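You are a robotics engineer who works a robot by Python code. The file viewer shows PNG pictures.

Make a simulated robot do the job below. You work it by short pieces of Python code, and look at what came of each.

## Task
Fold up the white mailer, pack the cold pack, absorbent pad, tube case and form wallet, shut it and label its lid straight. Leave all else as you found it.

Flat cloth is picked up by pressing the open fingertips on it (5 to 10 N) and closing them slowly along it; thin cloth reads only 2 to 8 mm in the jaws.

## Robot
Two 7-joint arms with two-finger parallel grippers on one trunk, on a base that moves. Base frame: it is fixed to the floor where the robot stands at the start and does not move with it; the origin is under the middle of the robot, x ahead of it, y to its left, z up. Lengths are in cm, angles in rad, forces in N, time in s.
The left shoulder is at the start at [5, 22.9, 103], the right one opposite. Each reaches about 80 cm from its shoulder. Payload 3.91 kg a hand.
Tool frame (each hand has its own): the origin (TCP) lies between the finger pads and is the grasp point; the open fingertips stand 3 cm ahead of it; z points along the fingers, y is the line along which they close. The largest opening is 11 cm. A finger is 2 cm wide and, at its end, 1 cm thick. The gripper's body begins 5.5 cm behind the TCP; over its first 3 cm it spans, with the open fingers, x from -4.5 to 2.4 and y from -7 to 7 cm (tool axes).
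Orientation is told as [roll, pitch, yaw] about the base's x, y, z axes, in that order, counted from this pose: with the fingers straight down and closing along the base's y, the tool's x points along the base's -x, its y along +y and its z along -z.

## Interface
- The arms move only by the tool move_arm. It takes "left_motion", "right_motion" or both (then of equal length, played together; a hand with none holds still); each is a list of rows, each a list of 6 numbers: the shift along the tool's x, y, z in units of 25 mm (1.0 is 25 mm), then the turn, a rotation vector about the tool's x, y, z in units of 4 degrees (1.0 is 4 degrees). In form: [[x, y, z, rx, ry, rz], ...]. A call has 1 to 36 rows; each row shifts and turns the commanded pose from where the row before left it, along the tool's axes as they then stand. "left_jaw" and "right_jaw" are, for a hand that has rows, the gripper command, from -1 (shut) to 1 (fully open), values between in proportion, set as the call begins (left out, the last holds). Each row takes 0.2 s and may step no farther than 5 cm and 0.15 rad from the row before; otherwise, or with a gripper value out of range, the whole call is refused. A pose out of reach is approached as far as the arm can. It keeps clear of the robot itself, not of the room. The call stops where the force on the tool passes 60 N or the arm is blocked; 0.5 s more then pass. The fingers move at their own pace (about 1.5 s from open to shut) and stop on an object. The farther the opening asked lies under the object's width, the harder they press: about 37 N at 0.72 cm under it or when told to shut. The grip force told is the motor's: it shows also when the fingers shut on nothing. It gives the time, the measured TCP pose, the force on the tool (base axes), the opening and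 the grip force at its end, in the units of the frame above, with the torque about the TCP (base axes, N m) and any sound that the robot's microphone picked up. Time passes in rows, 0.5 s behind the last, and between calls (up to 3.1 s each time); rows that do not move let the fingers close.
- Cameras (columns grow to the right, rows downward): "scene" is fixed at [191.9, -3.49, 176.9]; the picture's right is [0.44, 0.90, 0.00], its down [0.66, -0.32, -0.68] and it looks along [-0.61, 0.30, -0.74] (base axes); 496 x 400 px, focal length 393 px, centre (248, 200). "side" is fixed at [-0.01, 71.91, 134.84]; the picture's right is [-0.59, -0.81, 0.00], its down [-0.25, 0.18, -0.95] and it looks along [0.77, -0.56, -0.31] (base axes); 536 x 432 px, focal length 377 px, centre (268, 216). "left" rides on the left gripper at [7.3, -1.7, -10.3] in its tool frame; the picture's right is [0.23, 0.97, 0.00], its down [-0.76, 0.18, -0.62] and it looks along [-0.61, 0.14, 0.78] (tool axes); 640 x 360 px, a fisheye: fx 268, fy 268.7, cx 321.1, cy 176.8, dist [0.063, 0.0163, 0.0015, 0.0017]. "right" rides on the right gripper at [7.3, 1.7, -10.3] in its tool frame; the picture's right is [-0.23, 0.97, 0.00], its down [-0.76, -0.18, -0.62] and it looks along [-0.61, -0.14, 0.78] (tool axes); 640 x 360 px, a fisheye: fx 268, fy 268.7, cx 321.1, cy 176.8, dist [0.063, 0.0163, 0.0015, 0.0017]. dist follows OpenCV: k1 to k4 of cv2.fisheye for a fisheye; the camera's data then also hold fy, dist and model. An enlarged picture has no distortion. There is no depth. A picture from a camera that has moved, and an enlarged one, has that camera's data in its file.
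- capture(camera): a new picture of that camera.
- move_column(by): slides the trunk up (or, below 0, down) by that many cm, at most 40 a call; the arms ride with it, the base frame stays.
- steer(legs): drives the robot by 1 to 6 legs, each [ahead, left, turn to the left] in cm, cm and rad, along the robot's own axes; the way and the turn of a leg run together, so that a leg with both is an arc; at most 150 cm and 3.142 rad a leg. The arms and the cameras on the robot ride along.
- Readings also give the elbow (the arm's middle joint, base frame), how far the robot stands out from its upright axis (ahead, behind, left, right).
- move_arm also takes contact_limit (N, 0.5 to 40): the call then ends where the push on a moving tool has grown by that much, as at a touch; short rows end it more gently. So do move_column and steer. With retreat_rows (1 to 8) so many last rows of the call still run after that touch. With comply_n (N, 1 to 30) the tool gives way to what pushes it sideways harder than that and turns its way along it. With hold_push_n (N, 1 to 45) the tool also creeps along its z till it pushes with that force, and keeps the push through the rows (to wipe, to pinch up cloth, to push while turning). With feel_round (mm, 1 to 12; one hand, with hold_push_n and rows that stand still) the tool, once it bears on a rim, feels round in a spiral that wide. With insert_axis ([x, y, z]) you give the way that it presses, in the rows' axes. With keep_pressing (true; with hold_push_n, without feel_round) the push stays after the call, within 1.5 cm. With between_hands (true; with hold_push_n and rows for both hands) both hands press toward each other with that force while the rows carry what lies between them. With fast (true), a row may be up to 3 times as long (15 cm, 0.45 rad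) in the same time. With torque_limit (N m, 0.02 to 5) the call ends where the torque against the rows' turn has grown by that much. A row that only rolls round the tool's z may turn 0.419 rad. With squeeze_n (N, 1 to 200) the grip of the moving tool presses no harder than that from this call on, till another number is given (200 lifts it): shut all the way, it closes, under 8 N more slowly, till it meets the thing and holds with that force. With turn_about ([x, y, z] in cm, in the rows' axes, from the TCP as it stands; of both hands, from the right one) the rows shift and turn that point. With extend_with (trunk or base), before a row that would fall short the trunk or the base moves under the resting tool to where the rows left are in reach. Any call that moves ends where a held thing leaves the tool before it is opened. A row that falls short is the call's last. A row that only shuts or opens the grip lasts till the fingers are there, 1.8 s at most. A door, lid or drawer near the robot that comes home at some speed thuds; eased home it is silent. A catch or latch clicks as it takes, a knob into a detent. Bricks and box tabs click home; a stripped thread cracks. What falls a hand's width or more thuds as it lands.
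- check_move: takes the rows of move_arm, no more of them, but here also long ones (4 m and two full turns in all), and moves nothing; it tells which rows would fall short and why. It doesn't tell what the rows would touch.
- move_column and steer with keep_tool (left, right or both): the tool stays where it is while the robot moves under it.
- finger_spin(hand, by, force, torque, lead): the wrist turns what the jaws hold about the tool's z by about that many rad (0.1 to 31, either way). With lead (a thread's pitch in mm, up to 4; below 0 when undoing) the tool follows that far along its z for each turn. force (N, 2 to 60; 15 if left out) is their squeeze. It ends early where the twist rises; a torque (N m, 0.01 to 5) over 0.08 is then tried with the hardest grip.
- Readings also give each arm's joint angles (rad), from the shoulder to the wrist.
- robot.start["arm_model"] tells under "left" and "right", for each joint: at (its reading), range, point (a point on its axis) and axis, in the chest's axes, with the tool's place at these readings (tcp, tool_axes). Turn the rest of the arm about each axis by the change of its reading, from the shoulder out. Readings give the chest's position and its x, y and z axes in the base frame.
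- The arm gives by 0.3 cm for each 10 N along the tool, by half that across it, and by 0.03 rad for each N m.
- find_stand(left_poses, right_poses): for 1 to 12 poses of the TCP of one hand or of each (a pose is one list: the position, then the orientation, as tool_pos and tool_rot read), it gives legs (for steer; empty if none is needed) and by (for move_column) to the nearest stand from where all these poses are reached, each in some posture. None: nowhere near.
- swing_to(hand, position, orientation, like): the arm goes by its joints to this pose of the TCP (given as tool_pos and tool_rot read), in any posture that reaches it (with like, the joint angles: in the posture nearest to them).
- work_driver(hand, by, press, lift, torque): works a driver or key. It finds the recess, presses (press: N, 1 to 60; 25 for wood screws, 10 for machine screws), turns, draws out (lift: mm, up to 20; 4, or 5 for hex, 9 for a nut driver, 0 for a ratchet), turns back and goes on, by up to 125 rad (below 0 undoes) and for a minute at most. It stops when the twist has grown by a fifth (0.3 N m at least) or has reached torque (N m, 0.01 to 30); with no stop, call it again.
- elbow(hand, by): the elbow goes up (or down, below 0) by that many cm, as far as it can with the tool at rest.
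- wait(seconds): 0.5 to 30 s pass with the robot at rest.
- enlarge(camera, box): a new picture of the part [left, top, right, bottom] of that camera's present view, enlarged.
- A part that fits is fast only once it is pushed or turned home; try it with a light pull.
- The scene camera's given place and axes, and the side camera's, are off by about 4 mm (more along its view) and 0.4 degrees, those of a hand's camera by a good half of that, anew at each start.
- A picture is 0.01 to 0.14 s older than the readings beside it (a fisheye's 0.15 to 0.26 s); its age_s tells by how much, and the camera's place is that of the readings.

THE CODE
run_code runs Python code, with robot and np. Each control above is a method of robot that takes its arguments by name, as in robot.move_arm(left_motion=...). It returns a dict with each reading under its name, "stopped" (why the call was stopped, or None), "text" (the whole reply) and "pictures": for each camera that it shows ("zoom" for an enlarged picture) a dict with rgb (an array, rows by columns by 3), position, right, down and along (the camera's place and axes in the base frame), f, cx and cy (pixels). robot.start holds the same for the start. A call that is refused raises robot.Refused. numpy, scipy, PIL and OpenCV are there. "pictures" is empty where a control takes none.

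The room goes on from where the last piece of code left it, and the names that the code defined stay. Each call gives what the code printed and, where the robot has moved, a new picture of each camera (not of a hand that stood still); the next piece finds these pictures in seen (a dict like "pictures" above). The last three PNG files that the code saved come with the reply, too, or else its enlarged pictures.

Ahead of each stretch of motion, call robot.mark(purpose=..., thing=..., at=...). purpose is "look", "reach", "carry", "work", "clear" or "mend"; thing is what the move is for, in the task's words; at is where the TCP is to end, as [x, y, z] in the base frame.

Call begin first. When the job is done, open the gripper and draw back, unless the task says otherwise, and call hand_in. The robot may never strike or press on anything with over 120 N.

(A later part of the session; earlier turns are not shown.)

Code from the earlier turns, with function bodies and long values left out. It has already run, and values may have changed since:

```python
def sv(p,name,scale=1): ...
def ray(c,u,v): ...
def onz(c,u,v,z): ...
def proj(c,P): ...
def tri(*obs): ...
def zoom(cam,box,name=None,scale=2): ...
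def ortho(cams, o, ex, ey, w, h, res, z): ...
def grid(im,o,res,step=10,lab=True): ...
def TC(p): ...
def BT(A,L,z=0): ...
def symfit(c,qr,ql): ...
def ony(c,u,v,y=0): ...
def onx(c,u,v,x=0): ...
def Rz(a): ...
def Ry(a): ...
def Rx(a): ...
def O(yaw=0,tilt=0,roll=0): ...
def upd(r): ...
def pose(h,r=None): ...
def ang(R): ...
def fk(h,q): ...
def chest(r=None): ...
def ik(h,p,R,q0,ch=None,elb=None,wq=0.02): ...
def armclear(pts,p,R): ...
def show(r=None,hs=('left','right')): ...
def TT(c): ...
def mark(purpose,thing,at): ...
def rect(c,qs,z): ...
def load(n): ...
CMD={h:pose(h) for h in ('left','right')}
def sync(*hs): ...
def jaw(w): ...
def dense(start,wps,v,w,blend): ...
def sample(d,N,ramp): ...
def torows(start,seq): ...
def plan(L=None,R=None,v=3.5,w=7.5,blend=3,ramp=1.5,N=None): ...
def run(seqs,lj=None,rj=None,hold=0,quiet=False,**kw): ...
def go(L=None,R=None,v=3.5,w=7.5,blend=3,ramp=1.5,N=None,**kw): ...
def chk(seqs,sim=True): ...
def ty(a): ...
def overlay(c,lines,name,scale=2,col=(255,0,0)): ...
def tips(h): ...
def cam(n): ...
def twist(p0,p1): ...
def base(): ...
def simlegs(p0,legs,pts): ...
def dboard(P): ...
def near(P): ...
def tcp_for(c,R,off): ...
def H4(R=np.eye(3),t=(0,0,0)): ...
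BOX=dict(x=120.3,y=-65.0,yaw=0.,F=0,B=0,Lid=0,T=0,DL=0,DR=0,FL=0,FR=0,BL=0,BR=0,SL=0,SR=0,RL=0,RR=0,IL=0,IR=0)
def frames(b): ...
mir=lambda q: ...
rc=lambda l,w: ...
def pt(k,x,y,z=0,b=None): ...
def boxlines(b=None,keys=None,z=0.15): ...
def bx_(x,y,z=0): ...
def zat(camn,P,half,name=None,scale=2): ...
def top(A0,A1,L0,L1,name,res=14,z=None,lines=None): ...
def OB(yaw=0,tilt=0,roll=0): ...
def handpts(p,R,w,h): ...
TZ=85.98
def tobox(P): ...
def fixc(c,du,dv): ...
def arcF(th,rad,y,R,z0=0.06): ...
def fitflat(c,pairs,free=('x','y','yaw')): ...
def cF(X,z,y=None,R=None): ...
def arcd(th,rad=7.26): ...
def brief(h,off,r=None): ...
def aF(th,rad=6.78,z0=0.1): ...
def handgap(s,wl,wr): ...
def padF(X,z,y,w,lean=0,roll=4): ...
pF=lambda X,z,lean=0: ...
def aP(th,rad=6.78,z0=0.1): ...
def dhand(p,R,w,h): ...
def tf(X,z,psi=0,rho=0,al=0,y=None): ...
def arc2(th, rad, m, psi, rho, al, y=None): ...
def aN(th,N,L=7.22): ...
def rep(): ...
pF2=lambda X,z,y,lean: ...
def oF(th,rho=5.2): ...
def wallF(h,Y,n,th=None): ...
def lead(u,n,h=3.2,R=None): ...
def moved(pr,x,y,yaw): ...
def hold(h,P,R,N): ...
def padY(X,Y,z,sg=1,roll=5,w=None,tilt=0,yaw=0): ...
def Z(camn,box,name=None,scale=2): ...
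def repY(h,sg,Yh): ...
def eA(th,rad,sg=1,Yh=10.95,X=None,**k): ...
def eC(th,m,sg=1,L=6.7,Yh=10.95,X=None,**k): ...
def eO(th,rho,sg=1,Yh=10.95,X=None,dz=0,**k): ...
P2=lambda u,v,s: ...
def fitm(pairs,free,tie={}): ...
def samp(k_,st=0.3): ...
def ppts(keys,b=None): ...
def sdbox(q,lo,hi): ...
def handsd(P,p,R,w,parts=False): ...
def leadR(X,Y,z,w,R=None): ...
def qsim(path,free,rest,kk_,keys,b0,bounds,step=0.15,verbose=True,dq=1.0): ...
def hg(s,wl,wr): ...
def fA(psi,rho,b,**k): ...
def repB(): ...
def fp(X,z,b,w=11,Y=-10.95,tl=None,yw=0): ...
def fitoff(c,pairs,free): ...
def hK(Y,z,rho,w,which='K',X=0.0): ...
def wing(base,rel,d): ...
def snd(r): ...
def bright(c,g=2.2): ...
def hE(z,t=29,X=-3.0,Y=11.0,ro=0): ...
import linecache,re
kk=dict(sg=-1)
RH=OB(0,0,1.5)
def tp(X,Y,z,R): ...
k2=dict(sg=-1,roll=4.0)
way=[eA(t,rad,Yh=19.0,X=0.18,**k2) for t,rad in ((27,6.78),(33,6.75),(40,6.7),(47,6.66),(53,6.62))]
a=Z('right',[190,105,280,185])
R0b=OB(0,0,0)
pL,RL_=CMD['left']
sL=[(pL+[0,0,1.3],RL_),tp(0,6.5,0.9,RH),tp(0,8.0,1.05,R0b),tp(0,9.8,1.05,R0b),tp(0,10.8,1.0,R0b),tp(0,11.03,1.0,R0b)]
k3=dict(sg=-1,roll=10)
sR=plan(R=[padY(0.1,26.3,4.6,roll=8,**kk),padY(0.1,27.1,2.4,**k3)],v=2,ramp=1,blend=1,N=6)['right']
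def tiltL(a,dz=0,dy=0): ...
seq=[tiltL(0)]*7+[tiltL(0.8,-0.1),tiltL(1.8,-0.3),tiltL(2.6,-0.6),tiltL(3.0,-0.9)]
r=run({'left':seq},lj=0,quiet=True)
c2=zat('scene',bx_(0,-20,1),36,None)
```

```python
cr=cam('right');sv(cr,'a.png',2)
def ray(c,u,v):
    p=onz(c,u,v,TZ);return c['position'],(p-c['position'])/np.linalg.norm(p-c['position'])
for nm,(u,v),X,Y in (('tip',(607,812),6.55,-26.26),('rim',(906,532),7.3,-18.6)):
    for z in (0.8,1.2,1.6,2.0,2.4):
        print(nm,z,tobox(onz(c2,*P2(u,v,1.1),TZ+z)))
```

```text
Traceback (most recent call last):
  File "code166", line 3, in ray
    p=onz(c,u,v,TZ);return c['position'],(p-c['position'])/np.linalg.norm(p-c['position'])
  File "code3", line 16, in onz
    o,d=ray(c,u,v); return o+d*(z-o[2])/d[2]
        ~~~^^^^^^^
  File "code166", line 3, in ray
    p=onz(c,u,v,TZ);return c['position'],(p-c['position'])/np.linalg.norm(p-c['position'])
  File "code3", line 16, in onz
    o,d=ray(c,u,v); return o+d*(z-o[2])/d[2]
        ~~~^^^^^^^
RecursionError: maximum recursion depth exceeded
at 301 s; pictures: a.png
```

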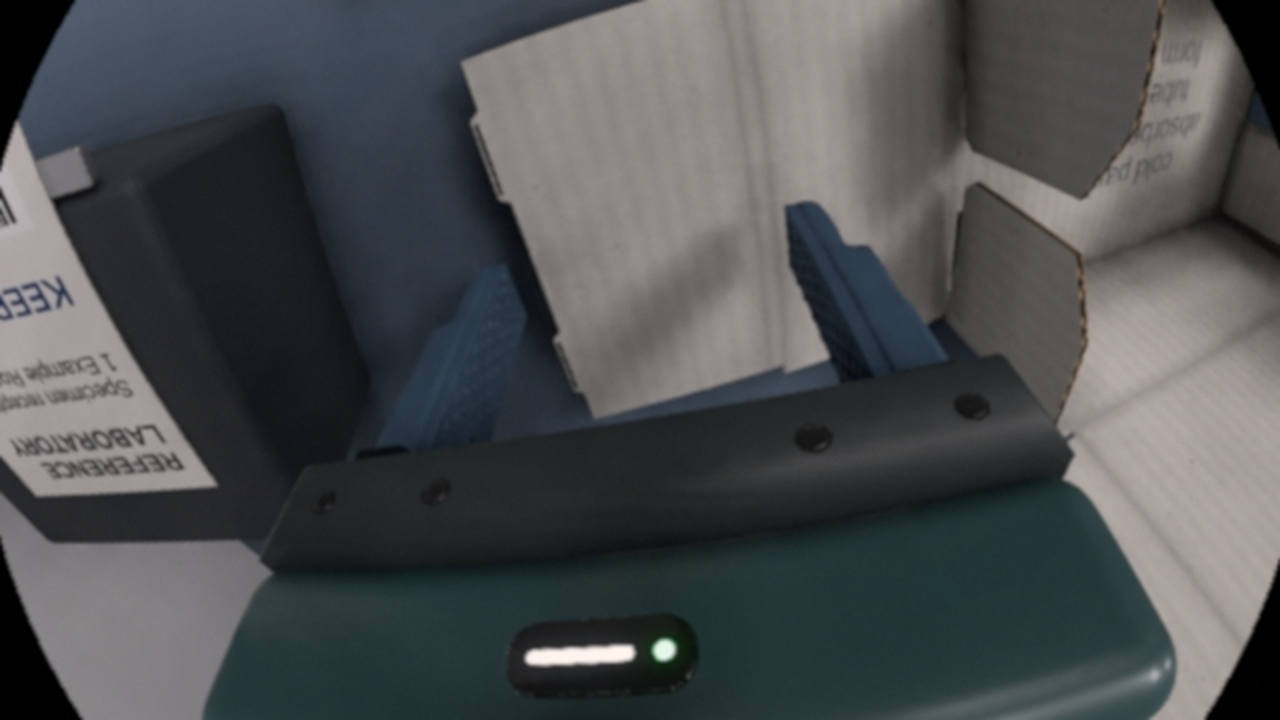

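```python
import ast
defs=[]
for k in sorted([k for k in linecache.cache if re.match(r'code\d+$',k)],key=lambda k:int(k[4:])):
    if int(k[4:])>=166: continue
    src=''.join(linecache.cache[k][2])
    try: t=ast.parse(src)
    except Exception: continue
    for n in t.body:
        if isinstance(n,ast.FunctionDef) and n.name=='ray': defs.append((k,ast.get_source_segment(src,n)))
print(defs);exec(defs[-1][1],globals())
for nm,(u,v) in (('tip',(607,812)),('rim',(906,532))):
    for z in (0.8,1.2,1.6,2.0,2.4):
        print(nm,z,tobox(onz(c2,*P2(u,v,1.1),TZ+z)))
```

```text
[('code3', "def ray(c,u,v):\n    if c.get('model')=='fisheye':\n        K=np.array([[c['f'],0,c['cx']],[0,c['fy'],c['cy']],[0,0,1.]])\n        x=(u-c['cx'])/c['f']; y=(v-c['cy'])/c['fy']; td=np.hypot(x,y); k=c['dist']; t=td\n        for _ in range(30):\n            f=t*(1+k[0]*t**2+k[1]*t**4+k[2]*t**6+k[3]*t**8)-td\n            df=1+3*k[0]*t**2+5*k[1]*t**4+7*k[2]*t**6+9*k[3]*t**8\n            t-=f/df\n        s=np.sin(t)/max(td,1e-9)\n        d=x*s*np.array(c['right'])+y*s*np.array(c['down'])+np.cos(t)*np.array(c['along'])\n    else:\n        d=(u-c['cx'])/c['f']*np.array(c['right'])+(v-c['cy'])/c['f']*np.array(c['down'])+np.array(c['along'])\n    return np.array(c['position'],float),d/np.linalg.norm(d)")]
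tip 0.8 [  5.94 -25.79   0.8 ]
tip 1.2 [  6.18 -25.97   1.2 ]
tip 1.6 [  6.42 -26.14   1.6 ]
tip 2.0 [  6.66 -26.32   2.  ]
tip 2.4 [  6.9  -26.49   2.4 ]
rim 0.8 [  6.89 -18.17   0.8 ]
rim 1.2 [  7.12 -18.38   1.2 ]
rim 1.6 [  7.36 -18.59   1.6 ]
rim 2.0 [  7.6 -18.8   2. ]
rim 2.4 [  7.83 -19.     2.4 ]
at 301 s; pictures: none, as the robot has not moved
```

```python
sync('right')
sR=[padY(0.1,26.9,1.4,**k3),padY(0.1,26.7,0.6,**k3),padY(0.1,26.3,0.5,**k3),padY(0.1,25.85,0.5,**k3),padY(0.1,25.45,0.52,**k3)]
sR+=[eC(t,m,L=L,Yh=19.0,X=0.15,**k3) for t,L,m in ((14,6.58,1.1),(17,6.56,1.1),(22,6.56,1.1),(28,6.58,1.1),(35,6.62,1.15),(42,6.7,1.25),(48,6.78,1.4),(54,6.9,1.6))]
sL=[tiltL(3.0,-1.0),tiltL(3.0,-1.15),tiltL(3.0,-1.25),tiltL(3.0,-1.25),tiltL(3.0,-1.25),tiltL(2.2,-1.25),tiltL(1.0,-1.25),tiltL(0,-1.25)]+[tiltL(-0.6,-1.25)]*5
mark('work','white mailer: right side wall',sR[-1][0])
r=run({'left':sL,'right':sR},quiet=True);repY('right',-1,19.0);brief('left',[0,0,3])
c2=zat('scene',bx_(0,-18,3),40,'b.png')
```

```text
pad [  0.08 -23.57   3.98] th 39.9 rad 5.96 N 4.1 T 1.6 Fx -0.5 F [-0.52 -4.17  1.4 ]
left at [ 0.07 11.03  0.91] cmd [ 0.   11.03 -0.25] F [-2.35  5.49 25.  ] M [ 0.1   0.28 -0.06] w 0.87  []
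at 304 s; pictures: scene, right, left, side, b.png
```

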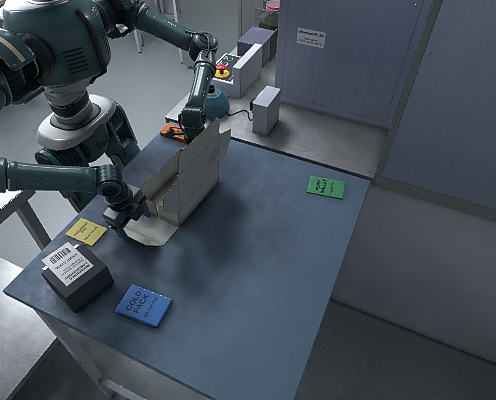

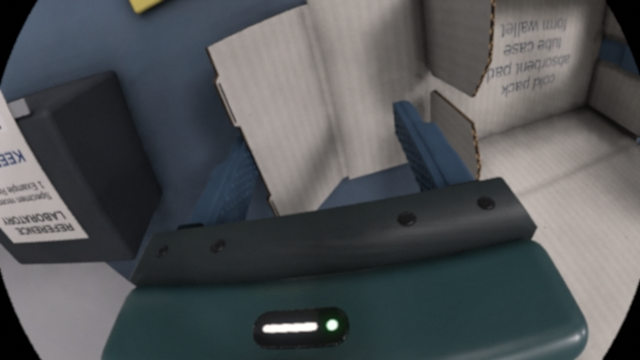

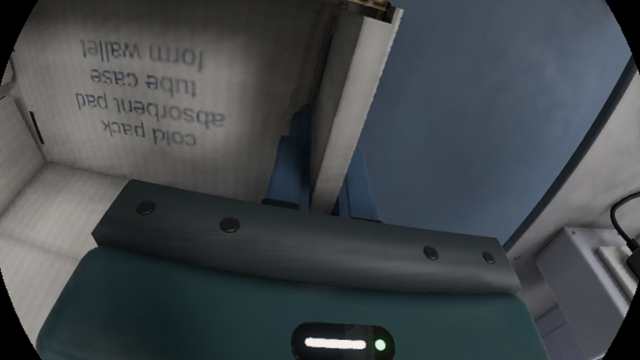

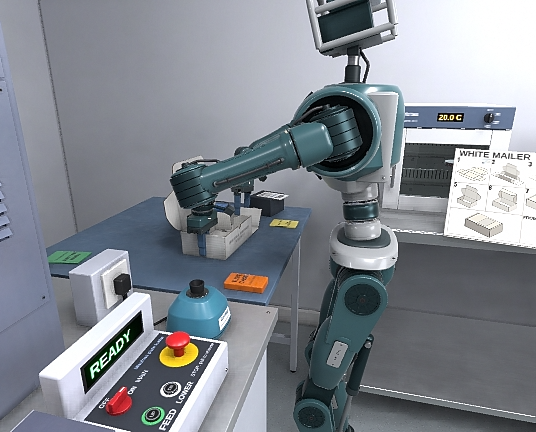

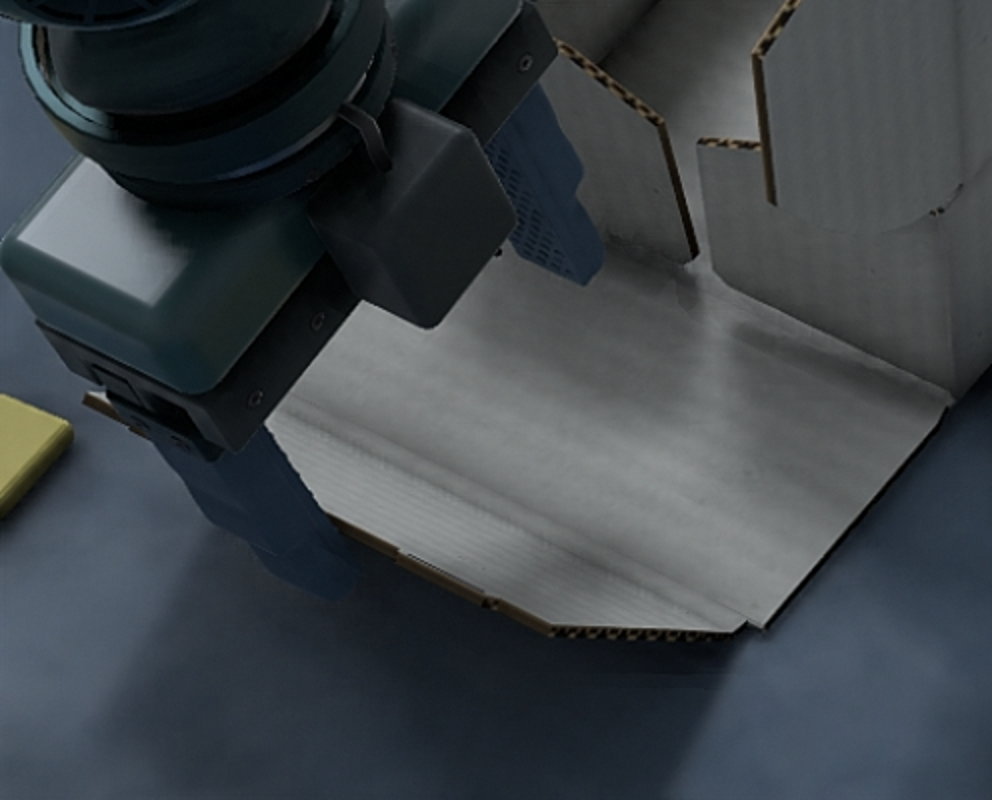

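```python
W=4.5
k7=dict(sg=-1,roll=7)
way=[padY(0.15,21.0,4.6,roll=9,**kk),padY(0.2,19.0,4.85,**k7),padY(0.2,17.5,4.85,**k7)]
mark('work','white mailer: right side wall',way[-1][0])
r=go(R=way,v=0.9,ramp=1.0,blend=0.5,rj=W,quiet=True)
repY('right',-1,19.0);brief('left',[0,0,3])
c2=zat('scene',bx_(0,-16,3),40,'b.png')
```

```text
pad [  0.12 -17.78   4.83] th 104.7 rad 4.84 N 0.2 T 1.0 Fx -0.3 F [-0.28 -0.91  0.4 ]
left at [ 0.06 11.02  0.91] cmd [ 0.   11.03 -0.25] F [-2.01  5.61 24.9 ] M [ 0.08  0.25 -0.01] w 0.87  []
at 306 s; pictures: scene, right, side, b.png
```

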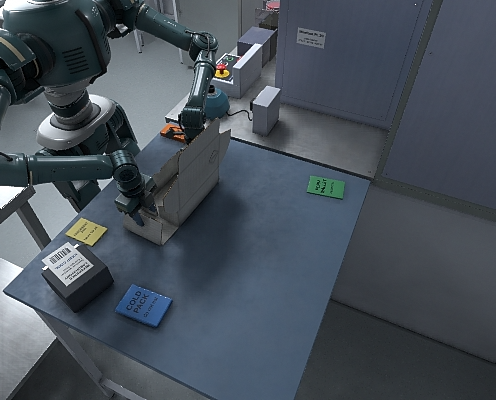

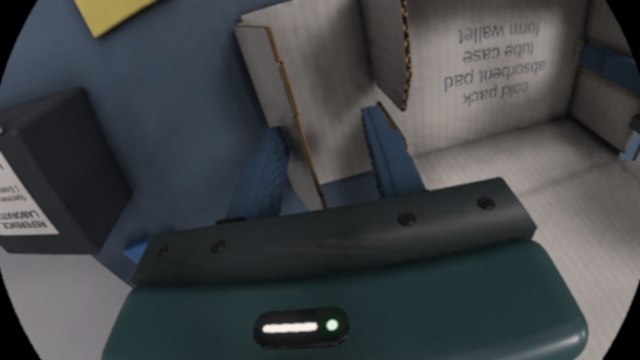

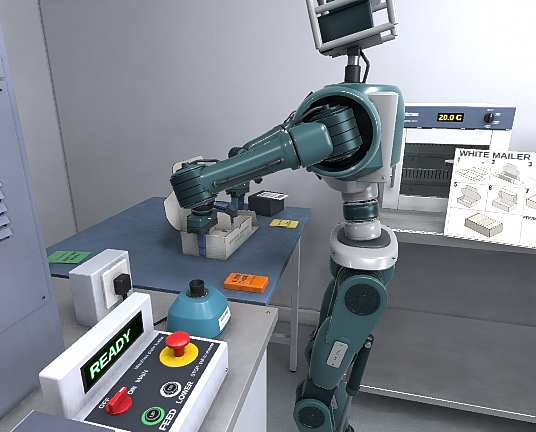

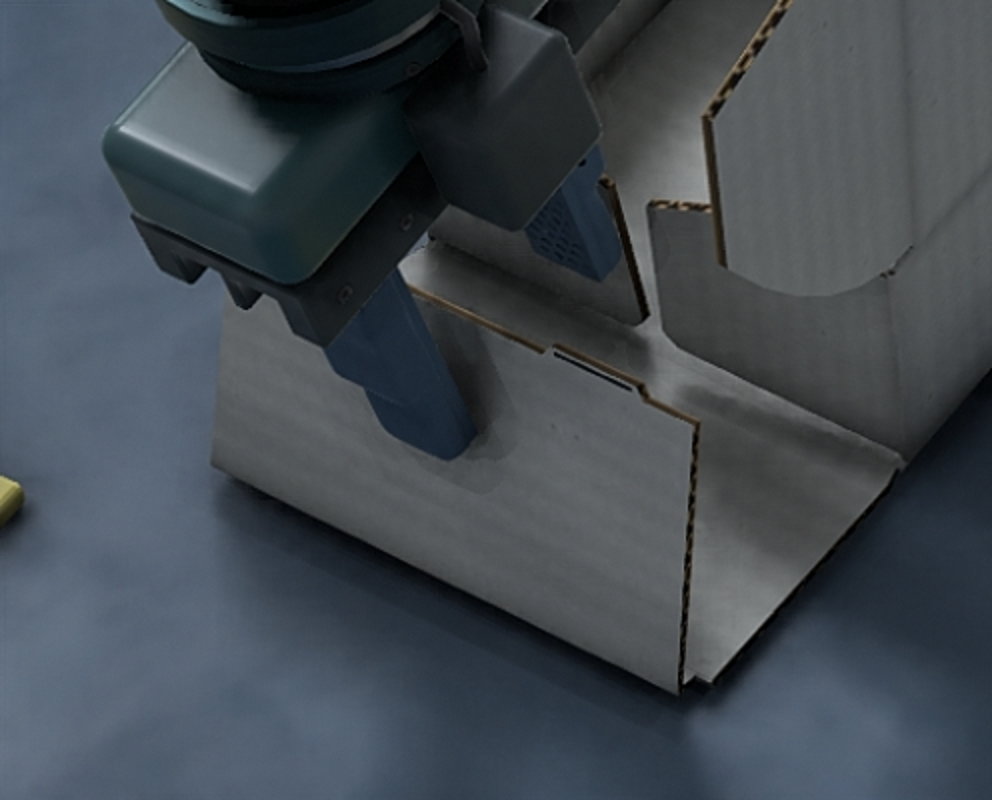

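```python
way=[padY(0.2,19.2,2.6,**k7),padY(0.2,19.65,0.9,**k7),padY(0.2,19.55,0.3,**k7)+(0.6,),padY(0.2,18.85,0.35,**k7)+(0.5,)]
way+=[eC(t,m,L=L,Yh=11.3,X=0.2,roll=ro,**kk)+(0.7,) for t,L,m,ro in ((15,7.55,0.8,7),(25,7.55,0.85,7),(35,7.6,0.9,8),(45,7.7,0.95,9),(52,7.8,1.05,10))]
s=plan(R=way,v=1.2,ramp=0.8,blend=0.4);print(hg(s,1,4.5))
print([round(float(handsd(ppts(['FR','BR']),p,R,4.5).min()),1) for p,R in s['right']])
mark('work','white mailer: right side wall',way[-1][0])
r=run(s,quiet=True)
repY('right',-1,11.3);brief('left',[0,0,3])
c2=zat('scene',bx_(0,-14,5),42,'b.png')
```

```text
[16.3 17.  17.6 18.  18.  17.5 17.1 17.  16.7 16.5 16.3 16.  15.7 15.3 15.1]
[1.4, 2.1, 2.6, 2.9, 2.9, 2.5, 2.1, 2.0, 1.7, 1.5, 1.3, 0.9, 0.5, 0.0, 0.1]
  pad [  0.06 -16.54   5.21] th 44.0 rad 7.28 N 2.6 T 1.2 Fx 0.2 F [ 0.16 -2.7   1.  ]
left at [ 0.08 11.03  0.91] cmd [ 0.   11.03 -0.25] F [-2.23  4.79 24.4 ] M [ 0.16  0.27 -0.03] w 0.87  []
at 309 s; pictures: scene, right, side, b.png
```

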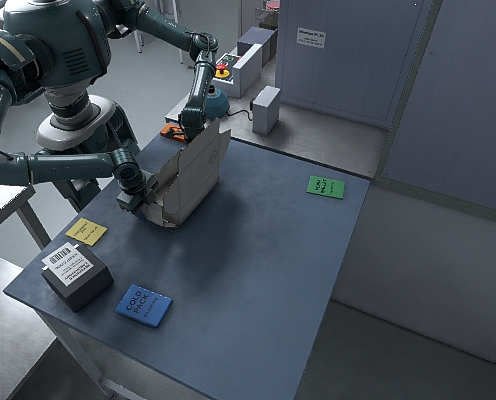

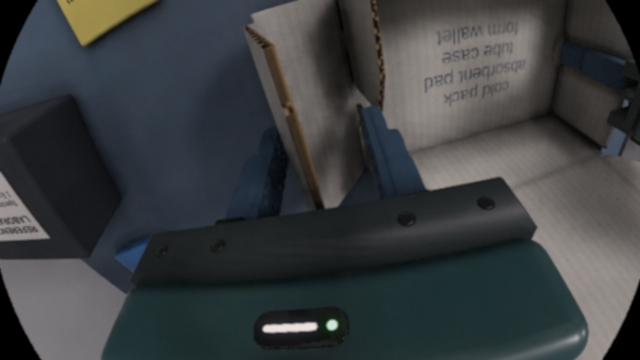

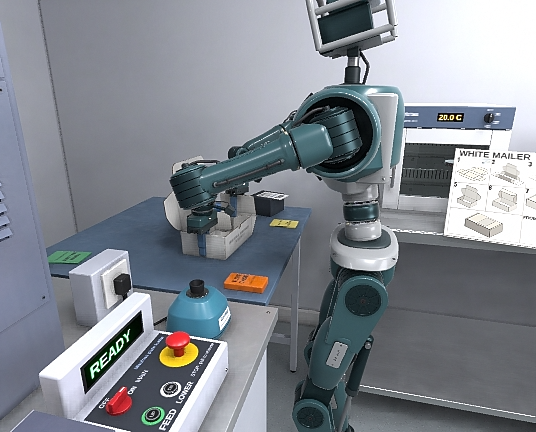

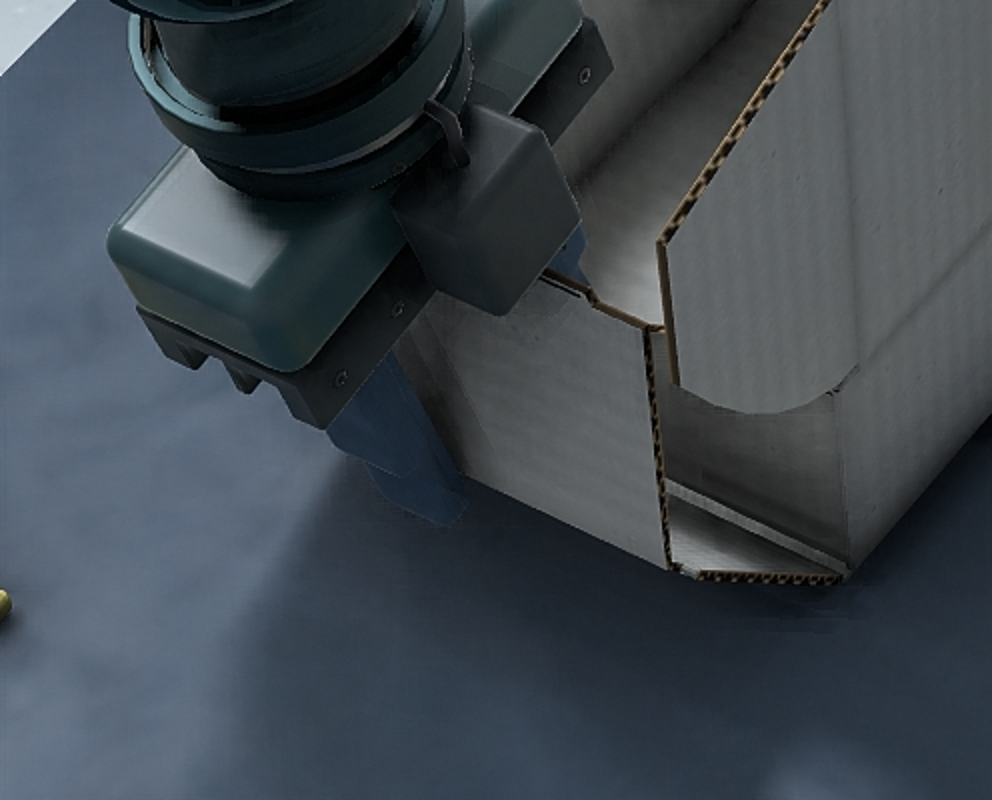

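```python
way=[padY(0.1,15.85,5.65,roll=12,**kk),padY(0.1,15.1,6.0,roll=12,**kk),padY(0.1,14.1,6.2,roll=11,**kk)]
mark('work','white mailer: right side wall',padY(0.1,11.4,6.5,w=6.4,**k7)[0])
r=run({'right':way},quiet=True);repY('right',-1,11.3)
if np.linalg.norm(r['right_ft_force'])>1.2:
    W=6.4
    way=[padY(0.1,13.9,6.25,roll=9,**kk),padY(0.1,13.0,6.45,**k7),padY(0.1,12.1,6.5,**k7),padY(0.1,11.55,6.5,**k7),padY(0.1,11.3,6.5,**k7)]
    r=run({'right':way},rj=W,quiet=True);repY('right',-1,11.3)
brief('left',[0,0,3])
c2=zat('scene',bx_(0,-11,7),42,'b.png')
```

```text
pad [  0.11 -14.21   6.16] th 64.2 rad 6.68 N 1.1 T 0.9 Fx -1.0 F [-1.01 -1.24  0.6 ]
  pad [ -0.05 -11.49   6.47] th 88.3 rad 6.32 N 1.0 T 0.7 Fx 0.7 F [ 0.7  -0.74  1.  ]
left at [ 0.08 11.02  0.9 ] cmd [ 0.   11.03 -0.25] F [-1.42  5.93 24.5 ] M [ 0.12  0.28 -0.02] w 0.87  []
at 311 s; pictures: scene, right, side, b.png
```

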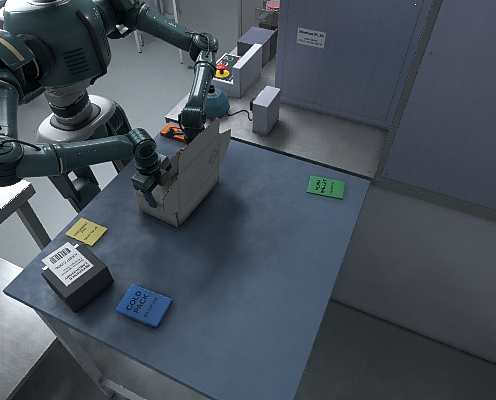

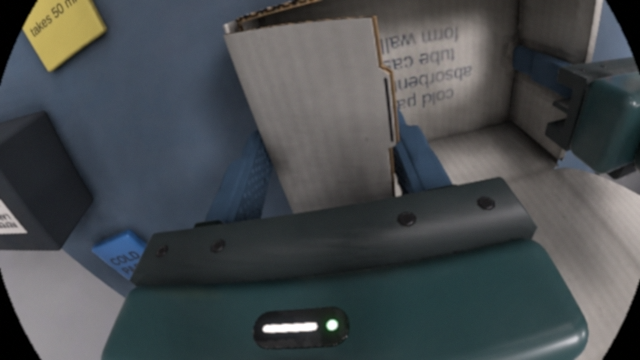

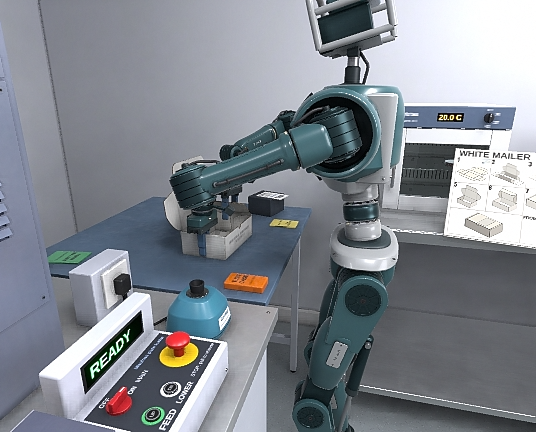

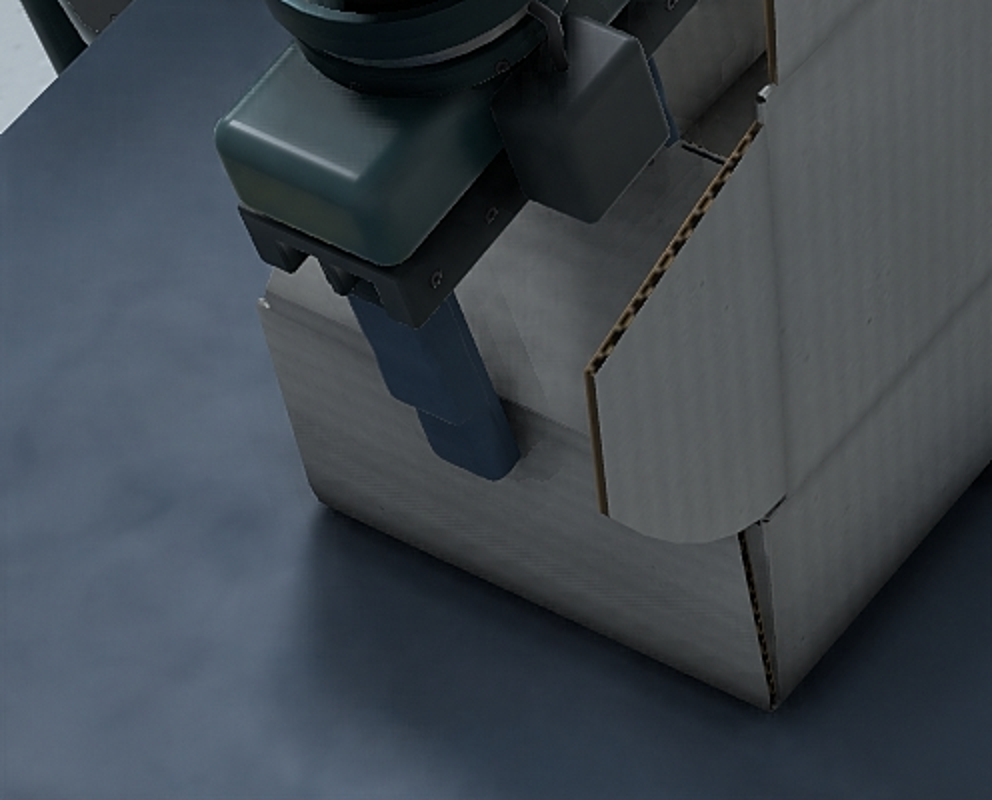

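```python
w1=6.5;W=6.5
app=[padY(0.1,12.8,9.5,**k7)+(1.8,),padY(0.1,14.3,14.0,**k7)+(1.8,),hK(12.5,15.3,11,w1),hK(17.5,15.0,16,w1),hK(19.7,12.5,20,w1),hK(19.1,10.0,20,w1)]
s=plan(R=app,v=2.4,w=6,blend=1.5);chk(s)
mark('reach','white mailer: right inner wall',s['right'][-1][0])
r=run(s,rj=w1,quiet=True);brief('right',[0,w1/2+1,3]);brief('left',[0,0,3])
c2=zat('scene',bx_(0,-15,7),42,None)
overlay(c2,boxlines(dict(BOX,SR=42,RR=23,IR=23),keys=['SR','RR','IR'],z=0)+tips('right'),'b.png',scale=1.1)
```

```text
13 rows: every row is in reach
  right q [ 1.41  1.32 -1.74  1.81 -1.37  1.08 -2.67] err 0.00 elb [ 63.42 -98.14 124.54] minclr [93.5 94.2 94.5 95.5]
right at [ -0.01 -19.23  10.02] cmd [  0.  -19.1  10. ] F [-0.35  1.23  0.  ] M [-0.01 -0.   -0.01] w 6.52  []
left at [ 0.09 11.    0.9 ] cmd [ 0.   11.03 -0.25] F [-2.18  4.87 24.9 ] M [ 0.15  0.28 -0.05] w 0.87  []
at 315 s; pictures: scene, right, side, b.png
```

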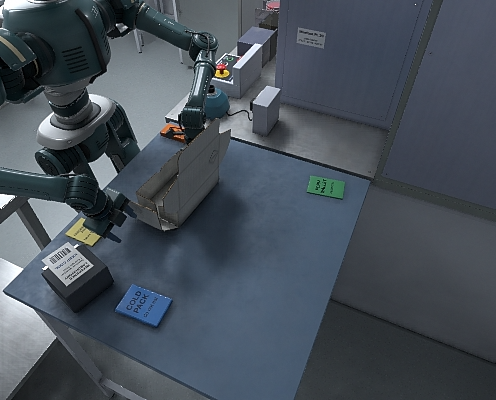

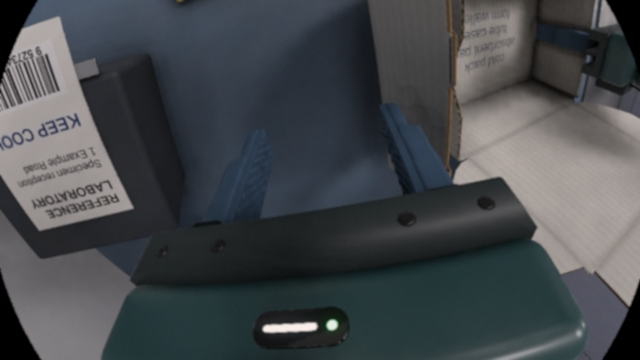

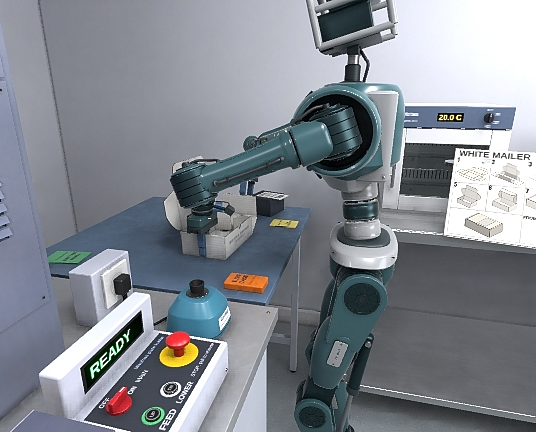

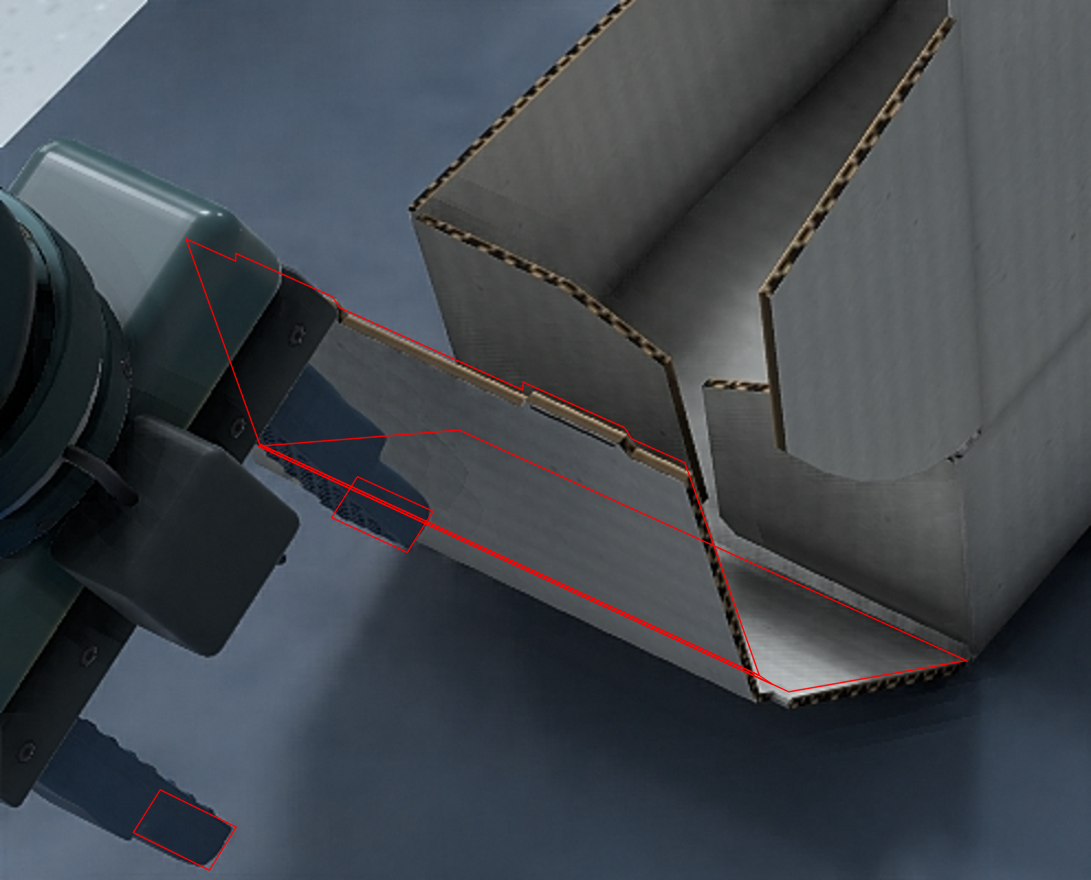

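```python
st1=[hK(*wing(b_,r_,d_),rho,w1) for b_,r_,d_,rho in ((41,48,4.6,20),(55,54,4.65,20),(70,62,4.75,21),(82,71,4.85,22),(90,80,5.0,22),(90,86,5.05,22))]
s=plan(R=st1,v=1.0,ramp=1,blend=1.0);print(hg(s,1,w1).min())
mark('work','white mailer: right side wall',st1[-1][0])
r=run(s,quiet=True);brief('right',[0,w1/2+1,3]);brief('right',[0,-w1/2,3]);brief('left',[0,0,3])
c2=zat('scene',bx_(0,-10,6),42,None)
overlay(c2,boxlines(dict(BOX,SR=90,RR=43,IR=43),keys=['SR','RR','IR'],z=0)+tips('right'),'b.png',scale=1.1)
c=zat('side',bx_(0,-8,6),36,'a.png')
```

```text
11.6
right at [ 0.15 -6.41  8.46] cmd [-0.   -6.27  8.61] F [0.62 0.17 2.  ] M [ 0.08 -0.01  0.01] w 6.52  []
right at [  0.17 -13.37   5.65] cmd [  0.   -13.23   5.8 ] F [0.62 0.17 2.  ] M [ 0.08 -0.01  0.01] w 6.52  []
left at [ 0.09 11.    0.9 ] cmd [ 0.   11.03 -0.25] F [-2.02  5.25 24.3 ] M [0.13 0.28 0.01] w 0.87  []
at 318 s; pictures: scene, right, side, b.png, a.png
```

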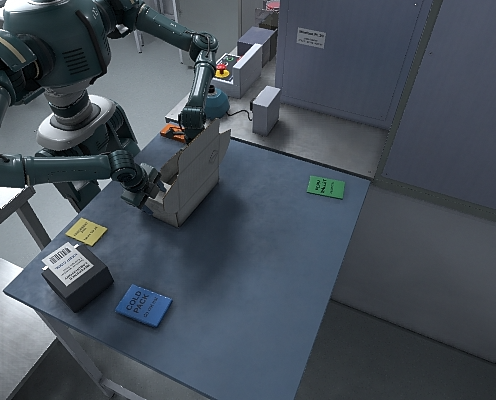

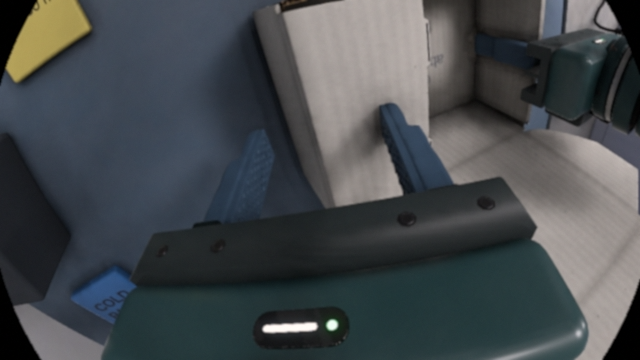

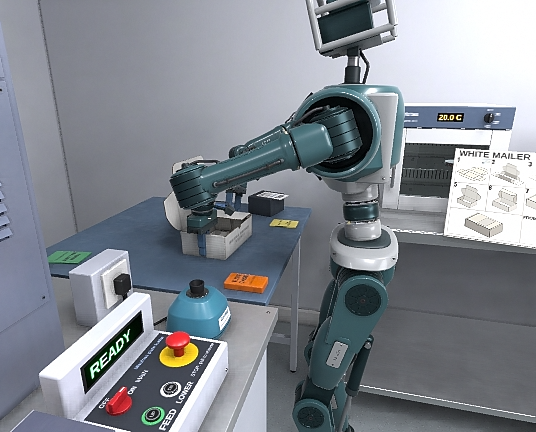

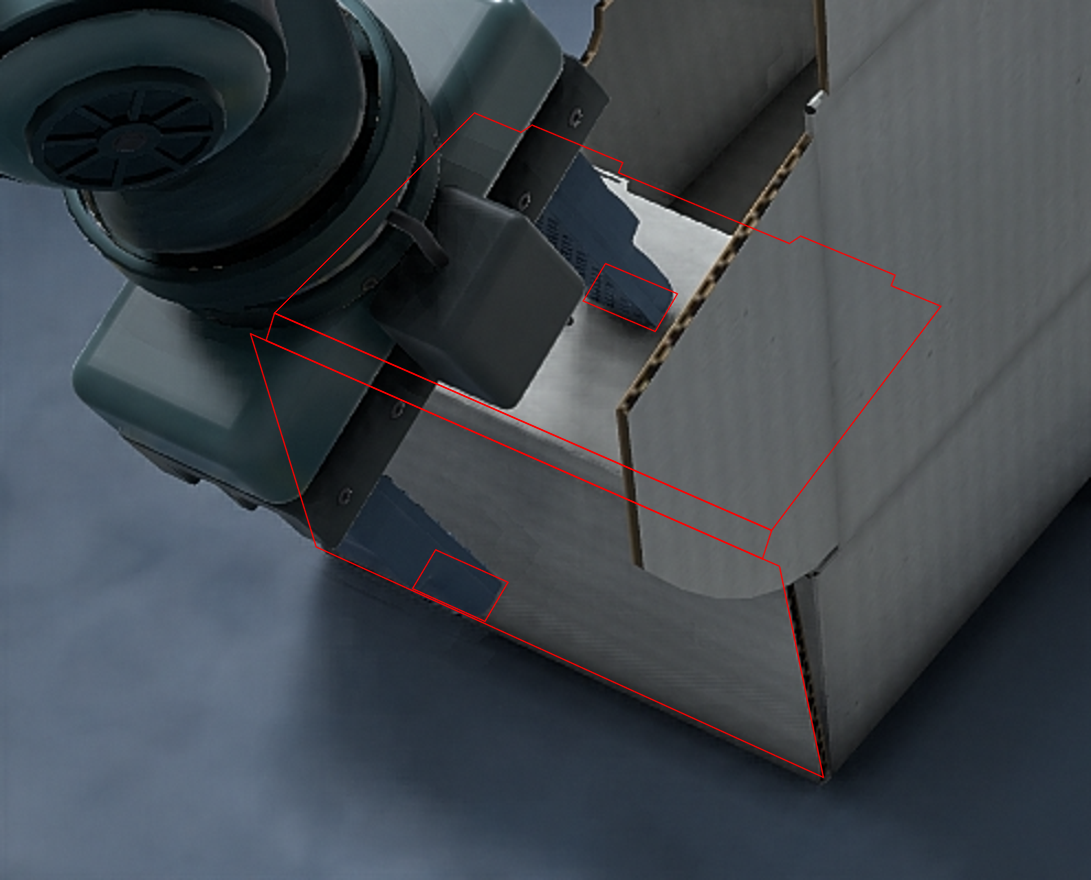

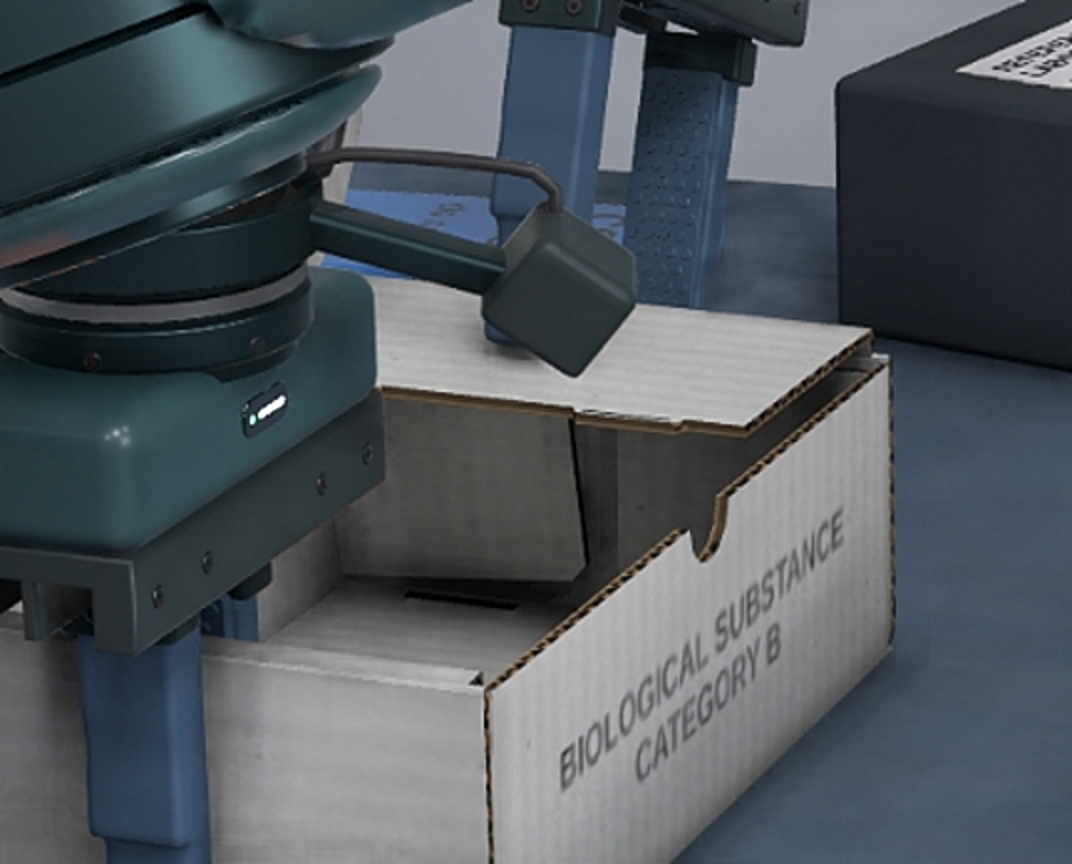

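```python
sync('right')
w2=4.4
st2=[hK(11.75,5.9,21,w2,'Tp'),hK(11.65,5.2,13,w2,'Tp'),hK(11.65,4.5,5,w2,'Tp'),hK(11.75,4.0,0,w2,'Tp')]
mark('work','white mailer: right inner wall',st2[-1][0])
r=go(R=st2,v=0.6,w=3.5,ramp=0.8,blend=0.5,rj=w2,quiet=True);brief('right',[0,-w2/2,3]);brief('left',[0,0,3])
c=zat('side',bx_(0,-8,5),36,'a.png')
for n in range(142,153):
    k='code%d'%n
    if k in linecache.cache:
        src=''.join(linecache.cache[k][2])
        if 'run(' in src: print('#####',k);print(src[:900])
```

```text
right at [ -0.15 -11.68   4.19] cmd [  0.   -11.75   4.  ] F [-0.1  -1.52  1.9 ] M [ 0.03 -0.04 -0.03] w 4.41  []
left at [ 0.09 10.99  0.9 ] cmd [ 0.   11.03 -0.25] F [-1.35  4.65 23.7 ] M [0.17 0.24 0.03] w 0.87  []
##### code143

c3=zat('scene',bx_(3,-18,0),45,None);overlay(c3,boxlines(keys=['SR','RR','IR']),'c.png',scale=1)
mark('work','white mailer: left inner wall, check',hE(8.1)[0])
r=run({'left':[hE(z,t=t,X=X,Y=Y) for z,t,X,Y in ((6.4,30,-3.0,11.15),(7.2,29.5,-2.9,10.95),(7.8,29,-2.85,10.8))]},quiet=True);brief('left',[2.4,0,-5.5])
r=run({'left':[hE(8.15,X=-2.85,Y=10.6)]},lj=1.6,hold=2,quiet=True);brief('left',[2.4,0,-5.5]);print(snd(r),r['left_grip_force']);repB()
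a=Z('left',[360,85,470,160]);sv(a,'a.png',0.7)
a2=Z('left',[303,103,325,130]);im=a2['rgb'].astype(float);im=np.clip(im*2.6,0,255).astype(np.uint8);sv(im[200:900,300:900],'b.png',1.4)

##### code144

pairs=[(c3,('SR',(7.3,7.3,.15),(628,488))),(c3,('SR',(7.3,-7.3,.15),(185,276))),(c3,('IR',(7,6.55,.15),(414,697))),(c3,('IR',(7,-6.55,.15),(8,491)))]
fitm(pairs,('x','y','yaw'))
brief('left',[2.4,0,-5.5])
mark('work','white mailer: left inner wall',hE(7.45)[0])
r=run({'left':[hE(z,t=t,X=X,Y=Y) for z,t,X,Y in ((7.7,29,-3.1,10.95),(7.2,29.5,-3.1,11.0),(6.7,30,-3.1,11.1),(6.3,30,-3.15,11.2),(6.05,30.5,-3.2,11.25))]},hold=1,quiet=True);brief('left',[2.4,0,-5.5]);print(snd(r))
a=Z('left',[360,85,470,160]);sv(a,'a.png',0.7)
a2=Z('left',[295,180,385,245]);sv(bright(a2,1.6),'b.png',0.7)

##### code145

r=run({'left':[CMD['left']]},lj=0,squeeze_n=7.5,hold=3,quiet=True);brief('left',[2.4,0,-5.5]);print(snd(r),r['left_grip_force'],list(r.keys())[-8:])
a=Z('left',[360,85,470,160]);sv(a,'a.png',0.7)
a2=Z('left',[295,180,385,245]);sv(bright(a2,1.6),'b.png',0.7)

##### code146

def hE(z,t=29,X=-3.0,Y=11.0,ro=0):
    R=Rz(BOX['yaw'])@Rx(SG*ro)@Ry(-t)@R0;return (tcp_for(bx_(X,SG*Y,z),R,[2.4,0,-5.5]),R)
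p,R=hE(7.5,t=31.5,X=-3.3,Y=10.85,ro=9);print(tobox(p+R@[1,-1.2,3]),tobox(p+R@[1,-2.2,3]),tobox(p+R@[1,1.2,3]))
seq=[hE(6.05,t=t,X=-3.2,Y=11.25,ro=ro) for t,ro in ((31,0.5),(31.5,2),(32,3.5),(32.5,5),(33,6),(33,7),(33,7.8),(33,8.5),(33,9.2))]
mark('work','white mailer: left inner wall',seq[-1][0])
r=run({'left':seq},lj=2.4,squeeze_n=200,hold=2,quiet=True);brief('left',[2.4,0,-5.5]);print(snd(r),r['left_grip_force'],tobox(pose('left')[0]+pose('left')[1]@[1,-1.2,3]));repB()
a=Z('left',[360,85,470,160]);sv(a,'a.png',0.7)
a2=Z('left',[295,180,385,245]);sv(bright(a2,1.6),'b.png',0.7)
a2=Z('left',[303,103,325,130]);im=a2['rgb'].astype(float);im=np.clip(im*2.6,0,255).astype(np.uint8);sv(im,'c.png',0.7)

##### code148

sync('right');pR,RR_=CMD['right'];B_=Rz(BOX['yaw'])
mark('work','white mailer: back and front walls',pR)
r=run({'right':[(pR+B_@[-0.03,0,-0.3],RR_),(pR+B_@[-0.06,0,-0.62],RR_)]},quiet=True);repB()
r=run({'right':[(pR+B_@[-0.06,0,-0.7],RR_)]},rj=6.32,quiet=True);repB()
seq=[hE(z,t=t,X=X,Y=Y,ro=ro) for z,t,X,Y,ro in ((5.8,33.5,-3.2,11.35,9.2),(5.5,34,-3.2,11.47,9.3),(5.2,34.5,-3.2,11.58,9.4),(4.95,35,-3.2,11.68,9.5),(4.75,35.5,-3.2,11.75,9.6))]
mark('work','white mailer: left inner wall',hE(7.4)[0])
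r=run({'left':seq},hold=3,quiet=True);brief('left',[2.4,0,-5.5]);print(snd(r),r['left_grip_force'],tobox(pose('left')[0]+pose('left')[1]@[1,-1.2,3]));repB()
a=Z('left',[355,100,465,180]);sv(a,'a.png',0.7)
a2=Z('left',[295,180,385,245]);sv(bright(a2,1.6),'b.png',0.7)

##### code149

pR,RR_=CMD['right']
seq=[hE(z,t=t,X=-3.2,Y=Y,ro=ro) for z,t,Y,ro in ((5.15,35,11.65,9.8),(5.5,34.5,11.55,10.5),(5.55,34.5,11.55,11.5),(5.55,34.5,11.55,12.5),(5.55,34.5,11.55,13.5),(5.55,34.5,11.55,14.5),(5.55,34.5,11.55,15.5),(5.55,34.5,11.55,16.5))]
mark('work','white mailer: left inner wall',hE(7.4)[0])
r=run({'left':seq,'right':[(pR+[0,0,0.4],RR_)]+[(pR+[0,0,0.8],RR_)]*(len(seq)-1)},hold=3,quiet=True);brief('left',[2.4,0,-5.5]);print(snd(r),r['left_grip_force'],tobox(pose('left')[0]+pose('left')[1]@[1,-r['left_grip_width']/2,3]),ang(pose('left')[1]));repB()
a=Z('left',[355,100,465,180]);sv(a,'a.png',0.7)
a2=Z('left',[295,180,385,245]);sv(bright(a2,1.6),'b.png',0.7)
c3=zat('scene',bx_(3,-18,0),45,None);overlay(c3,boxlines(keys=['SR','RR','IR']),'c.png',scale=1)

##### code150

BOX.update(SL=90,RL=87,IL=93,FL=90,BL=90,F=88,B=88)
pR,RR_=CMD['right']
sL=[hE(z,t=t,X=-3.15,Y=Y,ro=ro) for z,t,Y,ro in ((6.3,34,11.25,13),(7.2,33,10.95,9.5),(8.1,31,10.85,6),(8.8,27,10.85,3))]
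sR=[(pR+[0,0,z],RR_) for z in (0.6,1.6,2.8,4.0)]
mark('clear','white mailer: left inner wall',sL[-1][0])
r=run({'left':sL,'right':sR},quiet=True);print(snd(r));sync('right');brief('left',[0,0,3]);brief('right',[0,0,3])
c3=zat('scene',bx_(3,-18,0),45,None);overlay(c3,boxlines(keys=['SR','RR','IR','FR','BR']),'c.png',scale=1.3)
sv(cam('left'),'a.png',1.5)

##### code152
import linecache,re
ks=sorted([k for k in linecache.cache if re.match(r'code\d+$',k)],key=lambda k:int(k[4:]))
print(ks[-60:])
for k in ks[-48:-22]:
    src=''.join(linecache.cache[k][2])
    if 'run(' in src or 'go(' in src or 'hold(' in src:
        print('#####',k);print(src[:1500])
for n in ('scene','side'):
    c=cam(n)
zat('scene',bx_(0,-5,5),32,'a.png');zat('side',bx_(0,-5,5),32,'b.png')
at 320 s; pictures: scene, right, side, a.png
```

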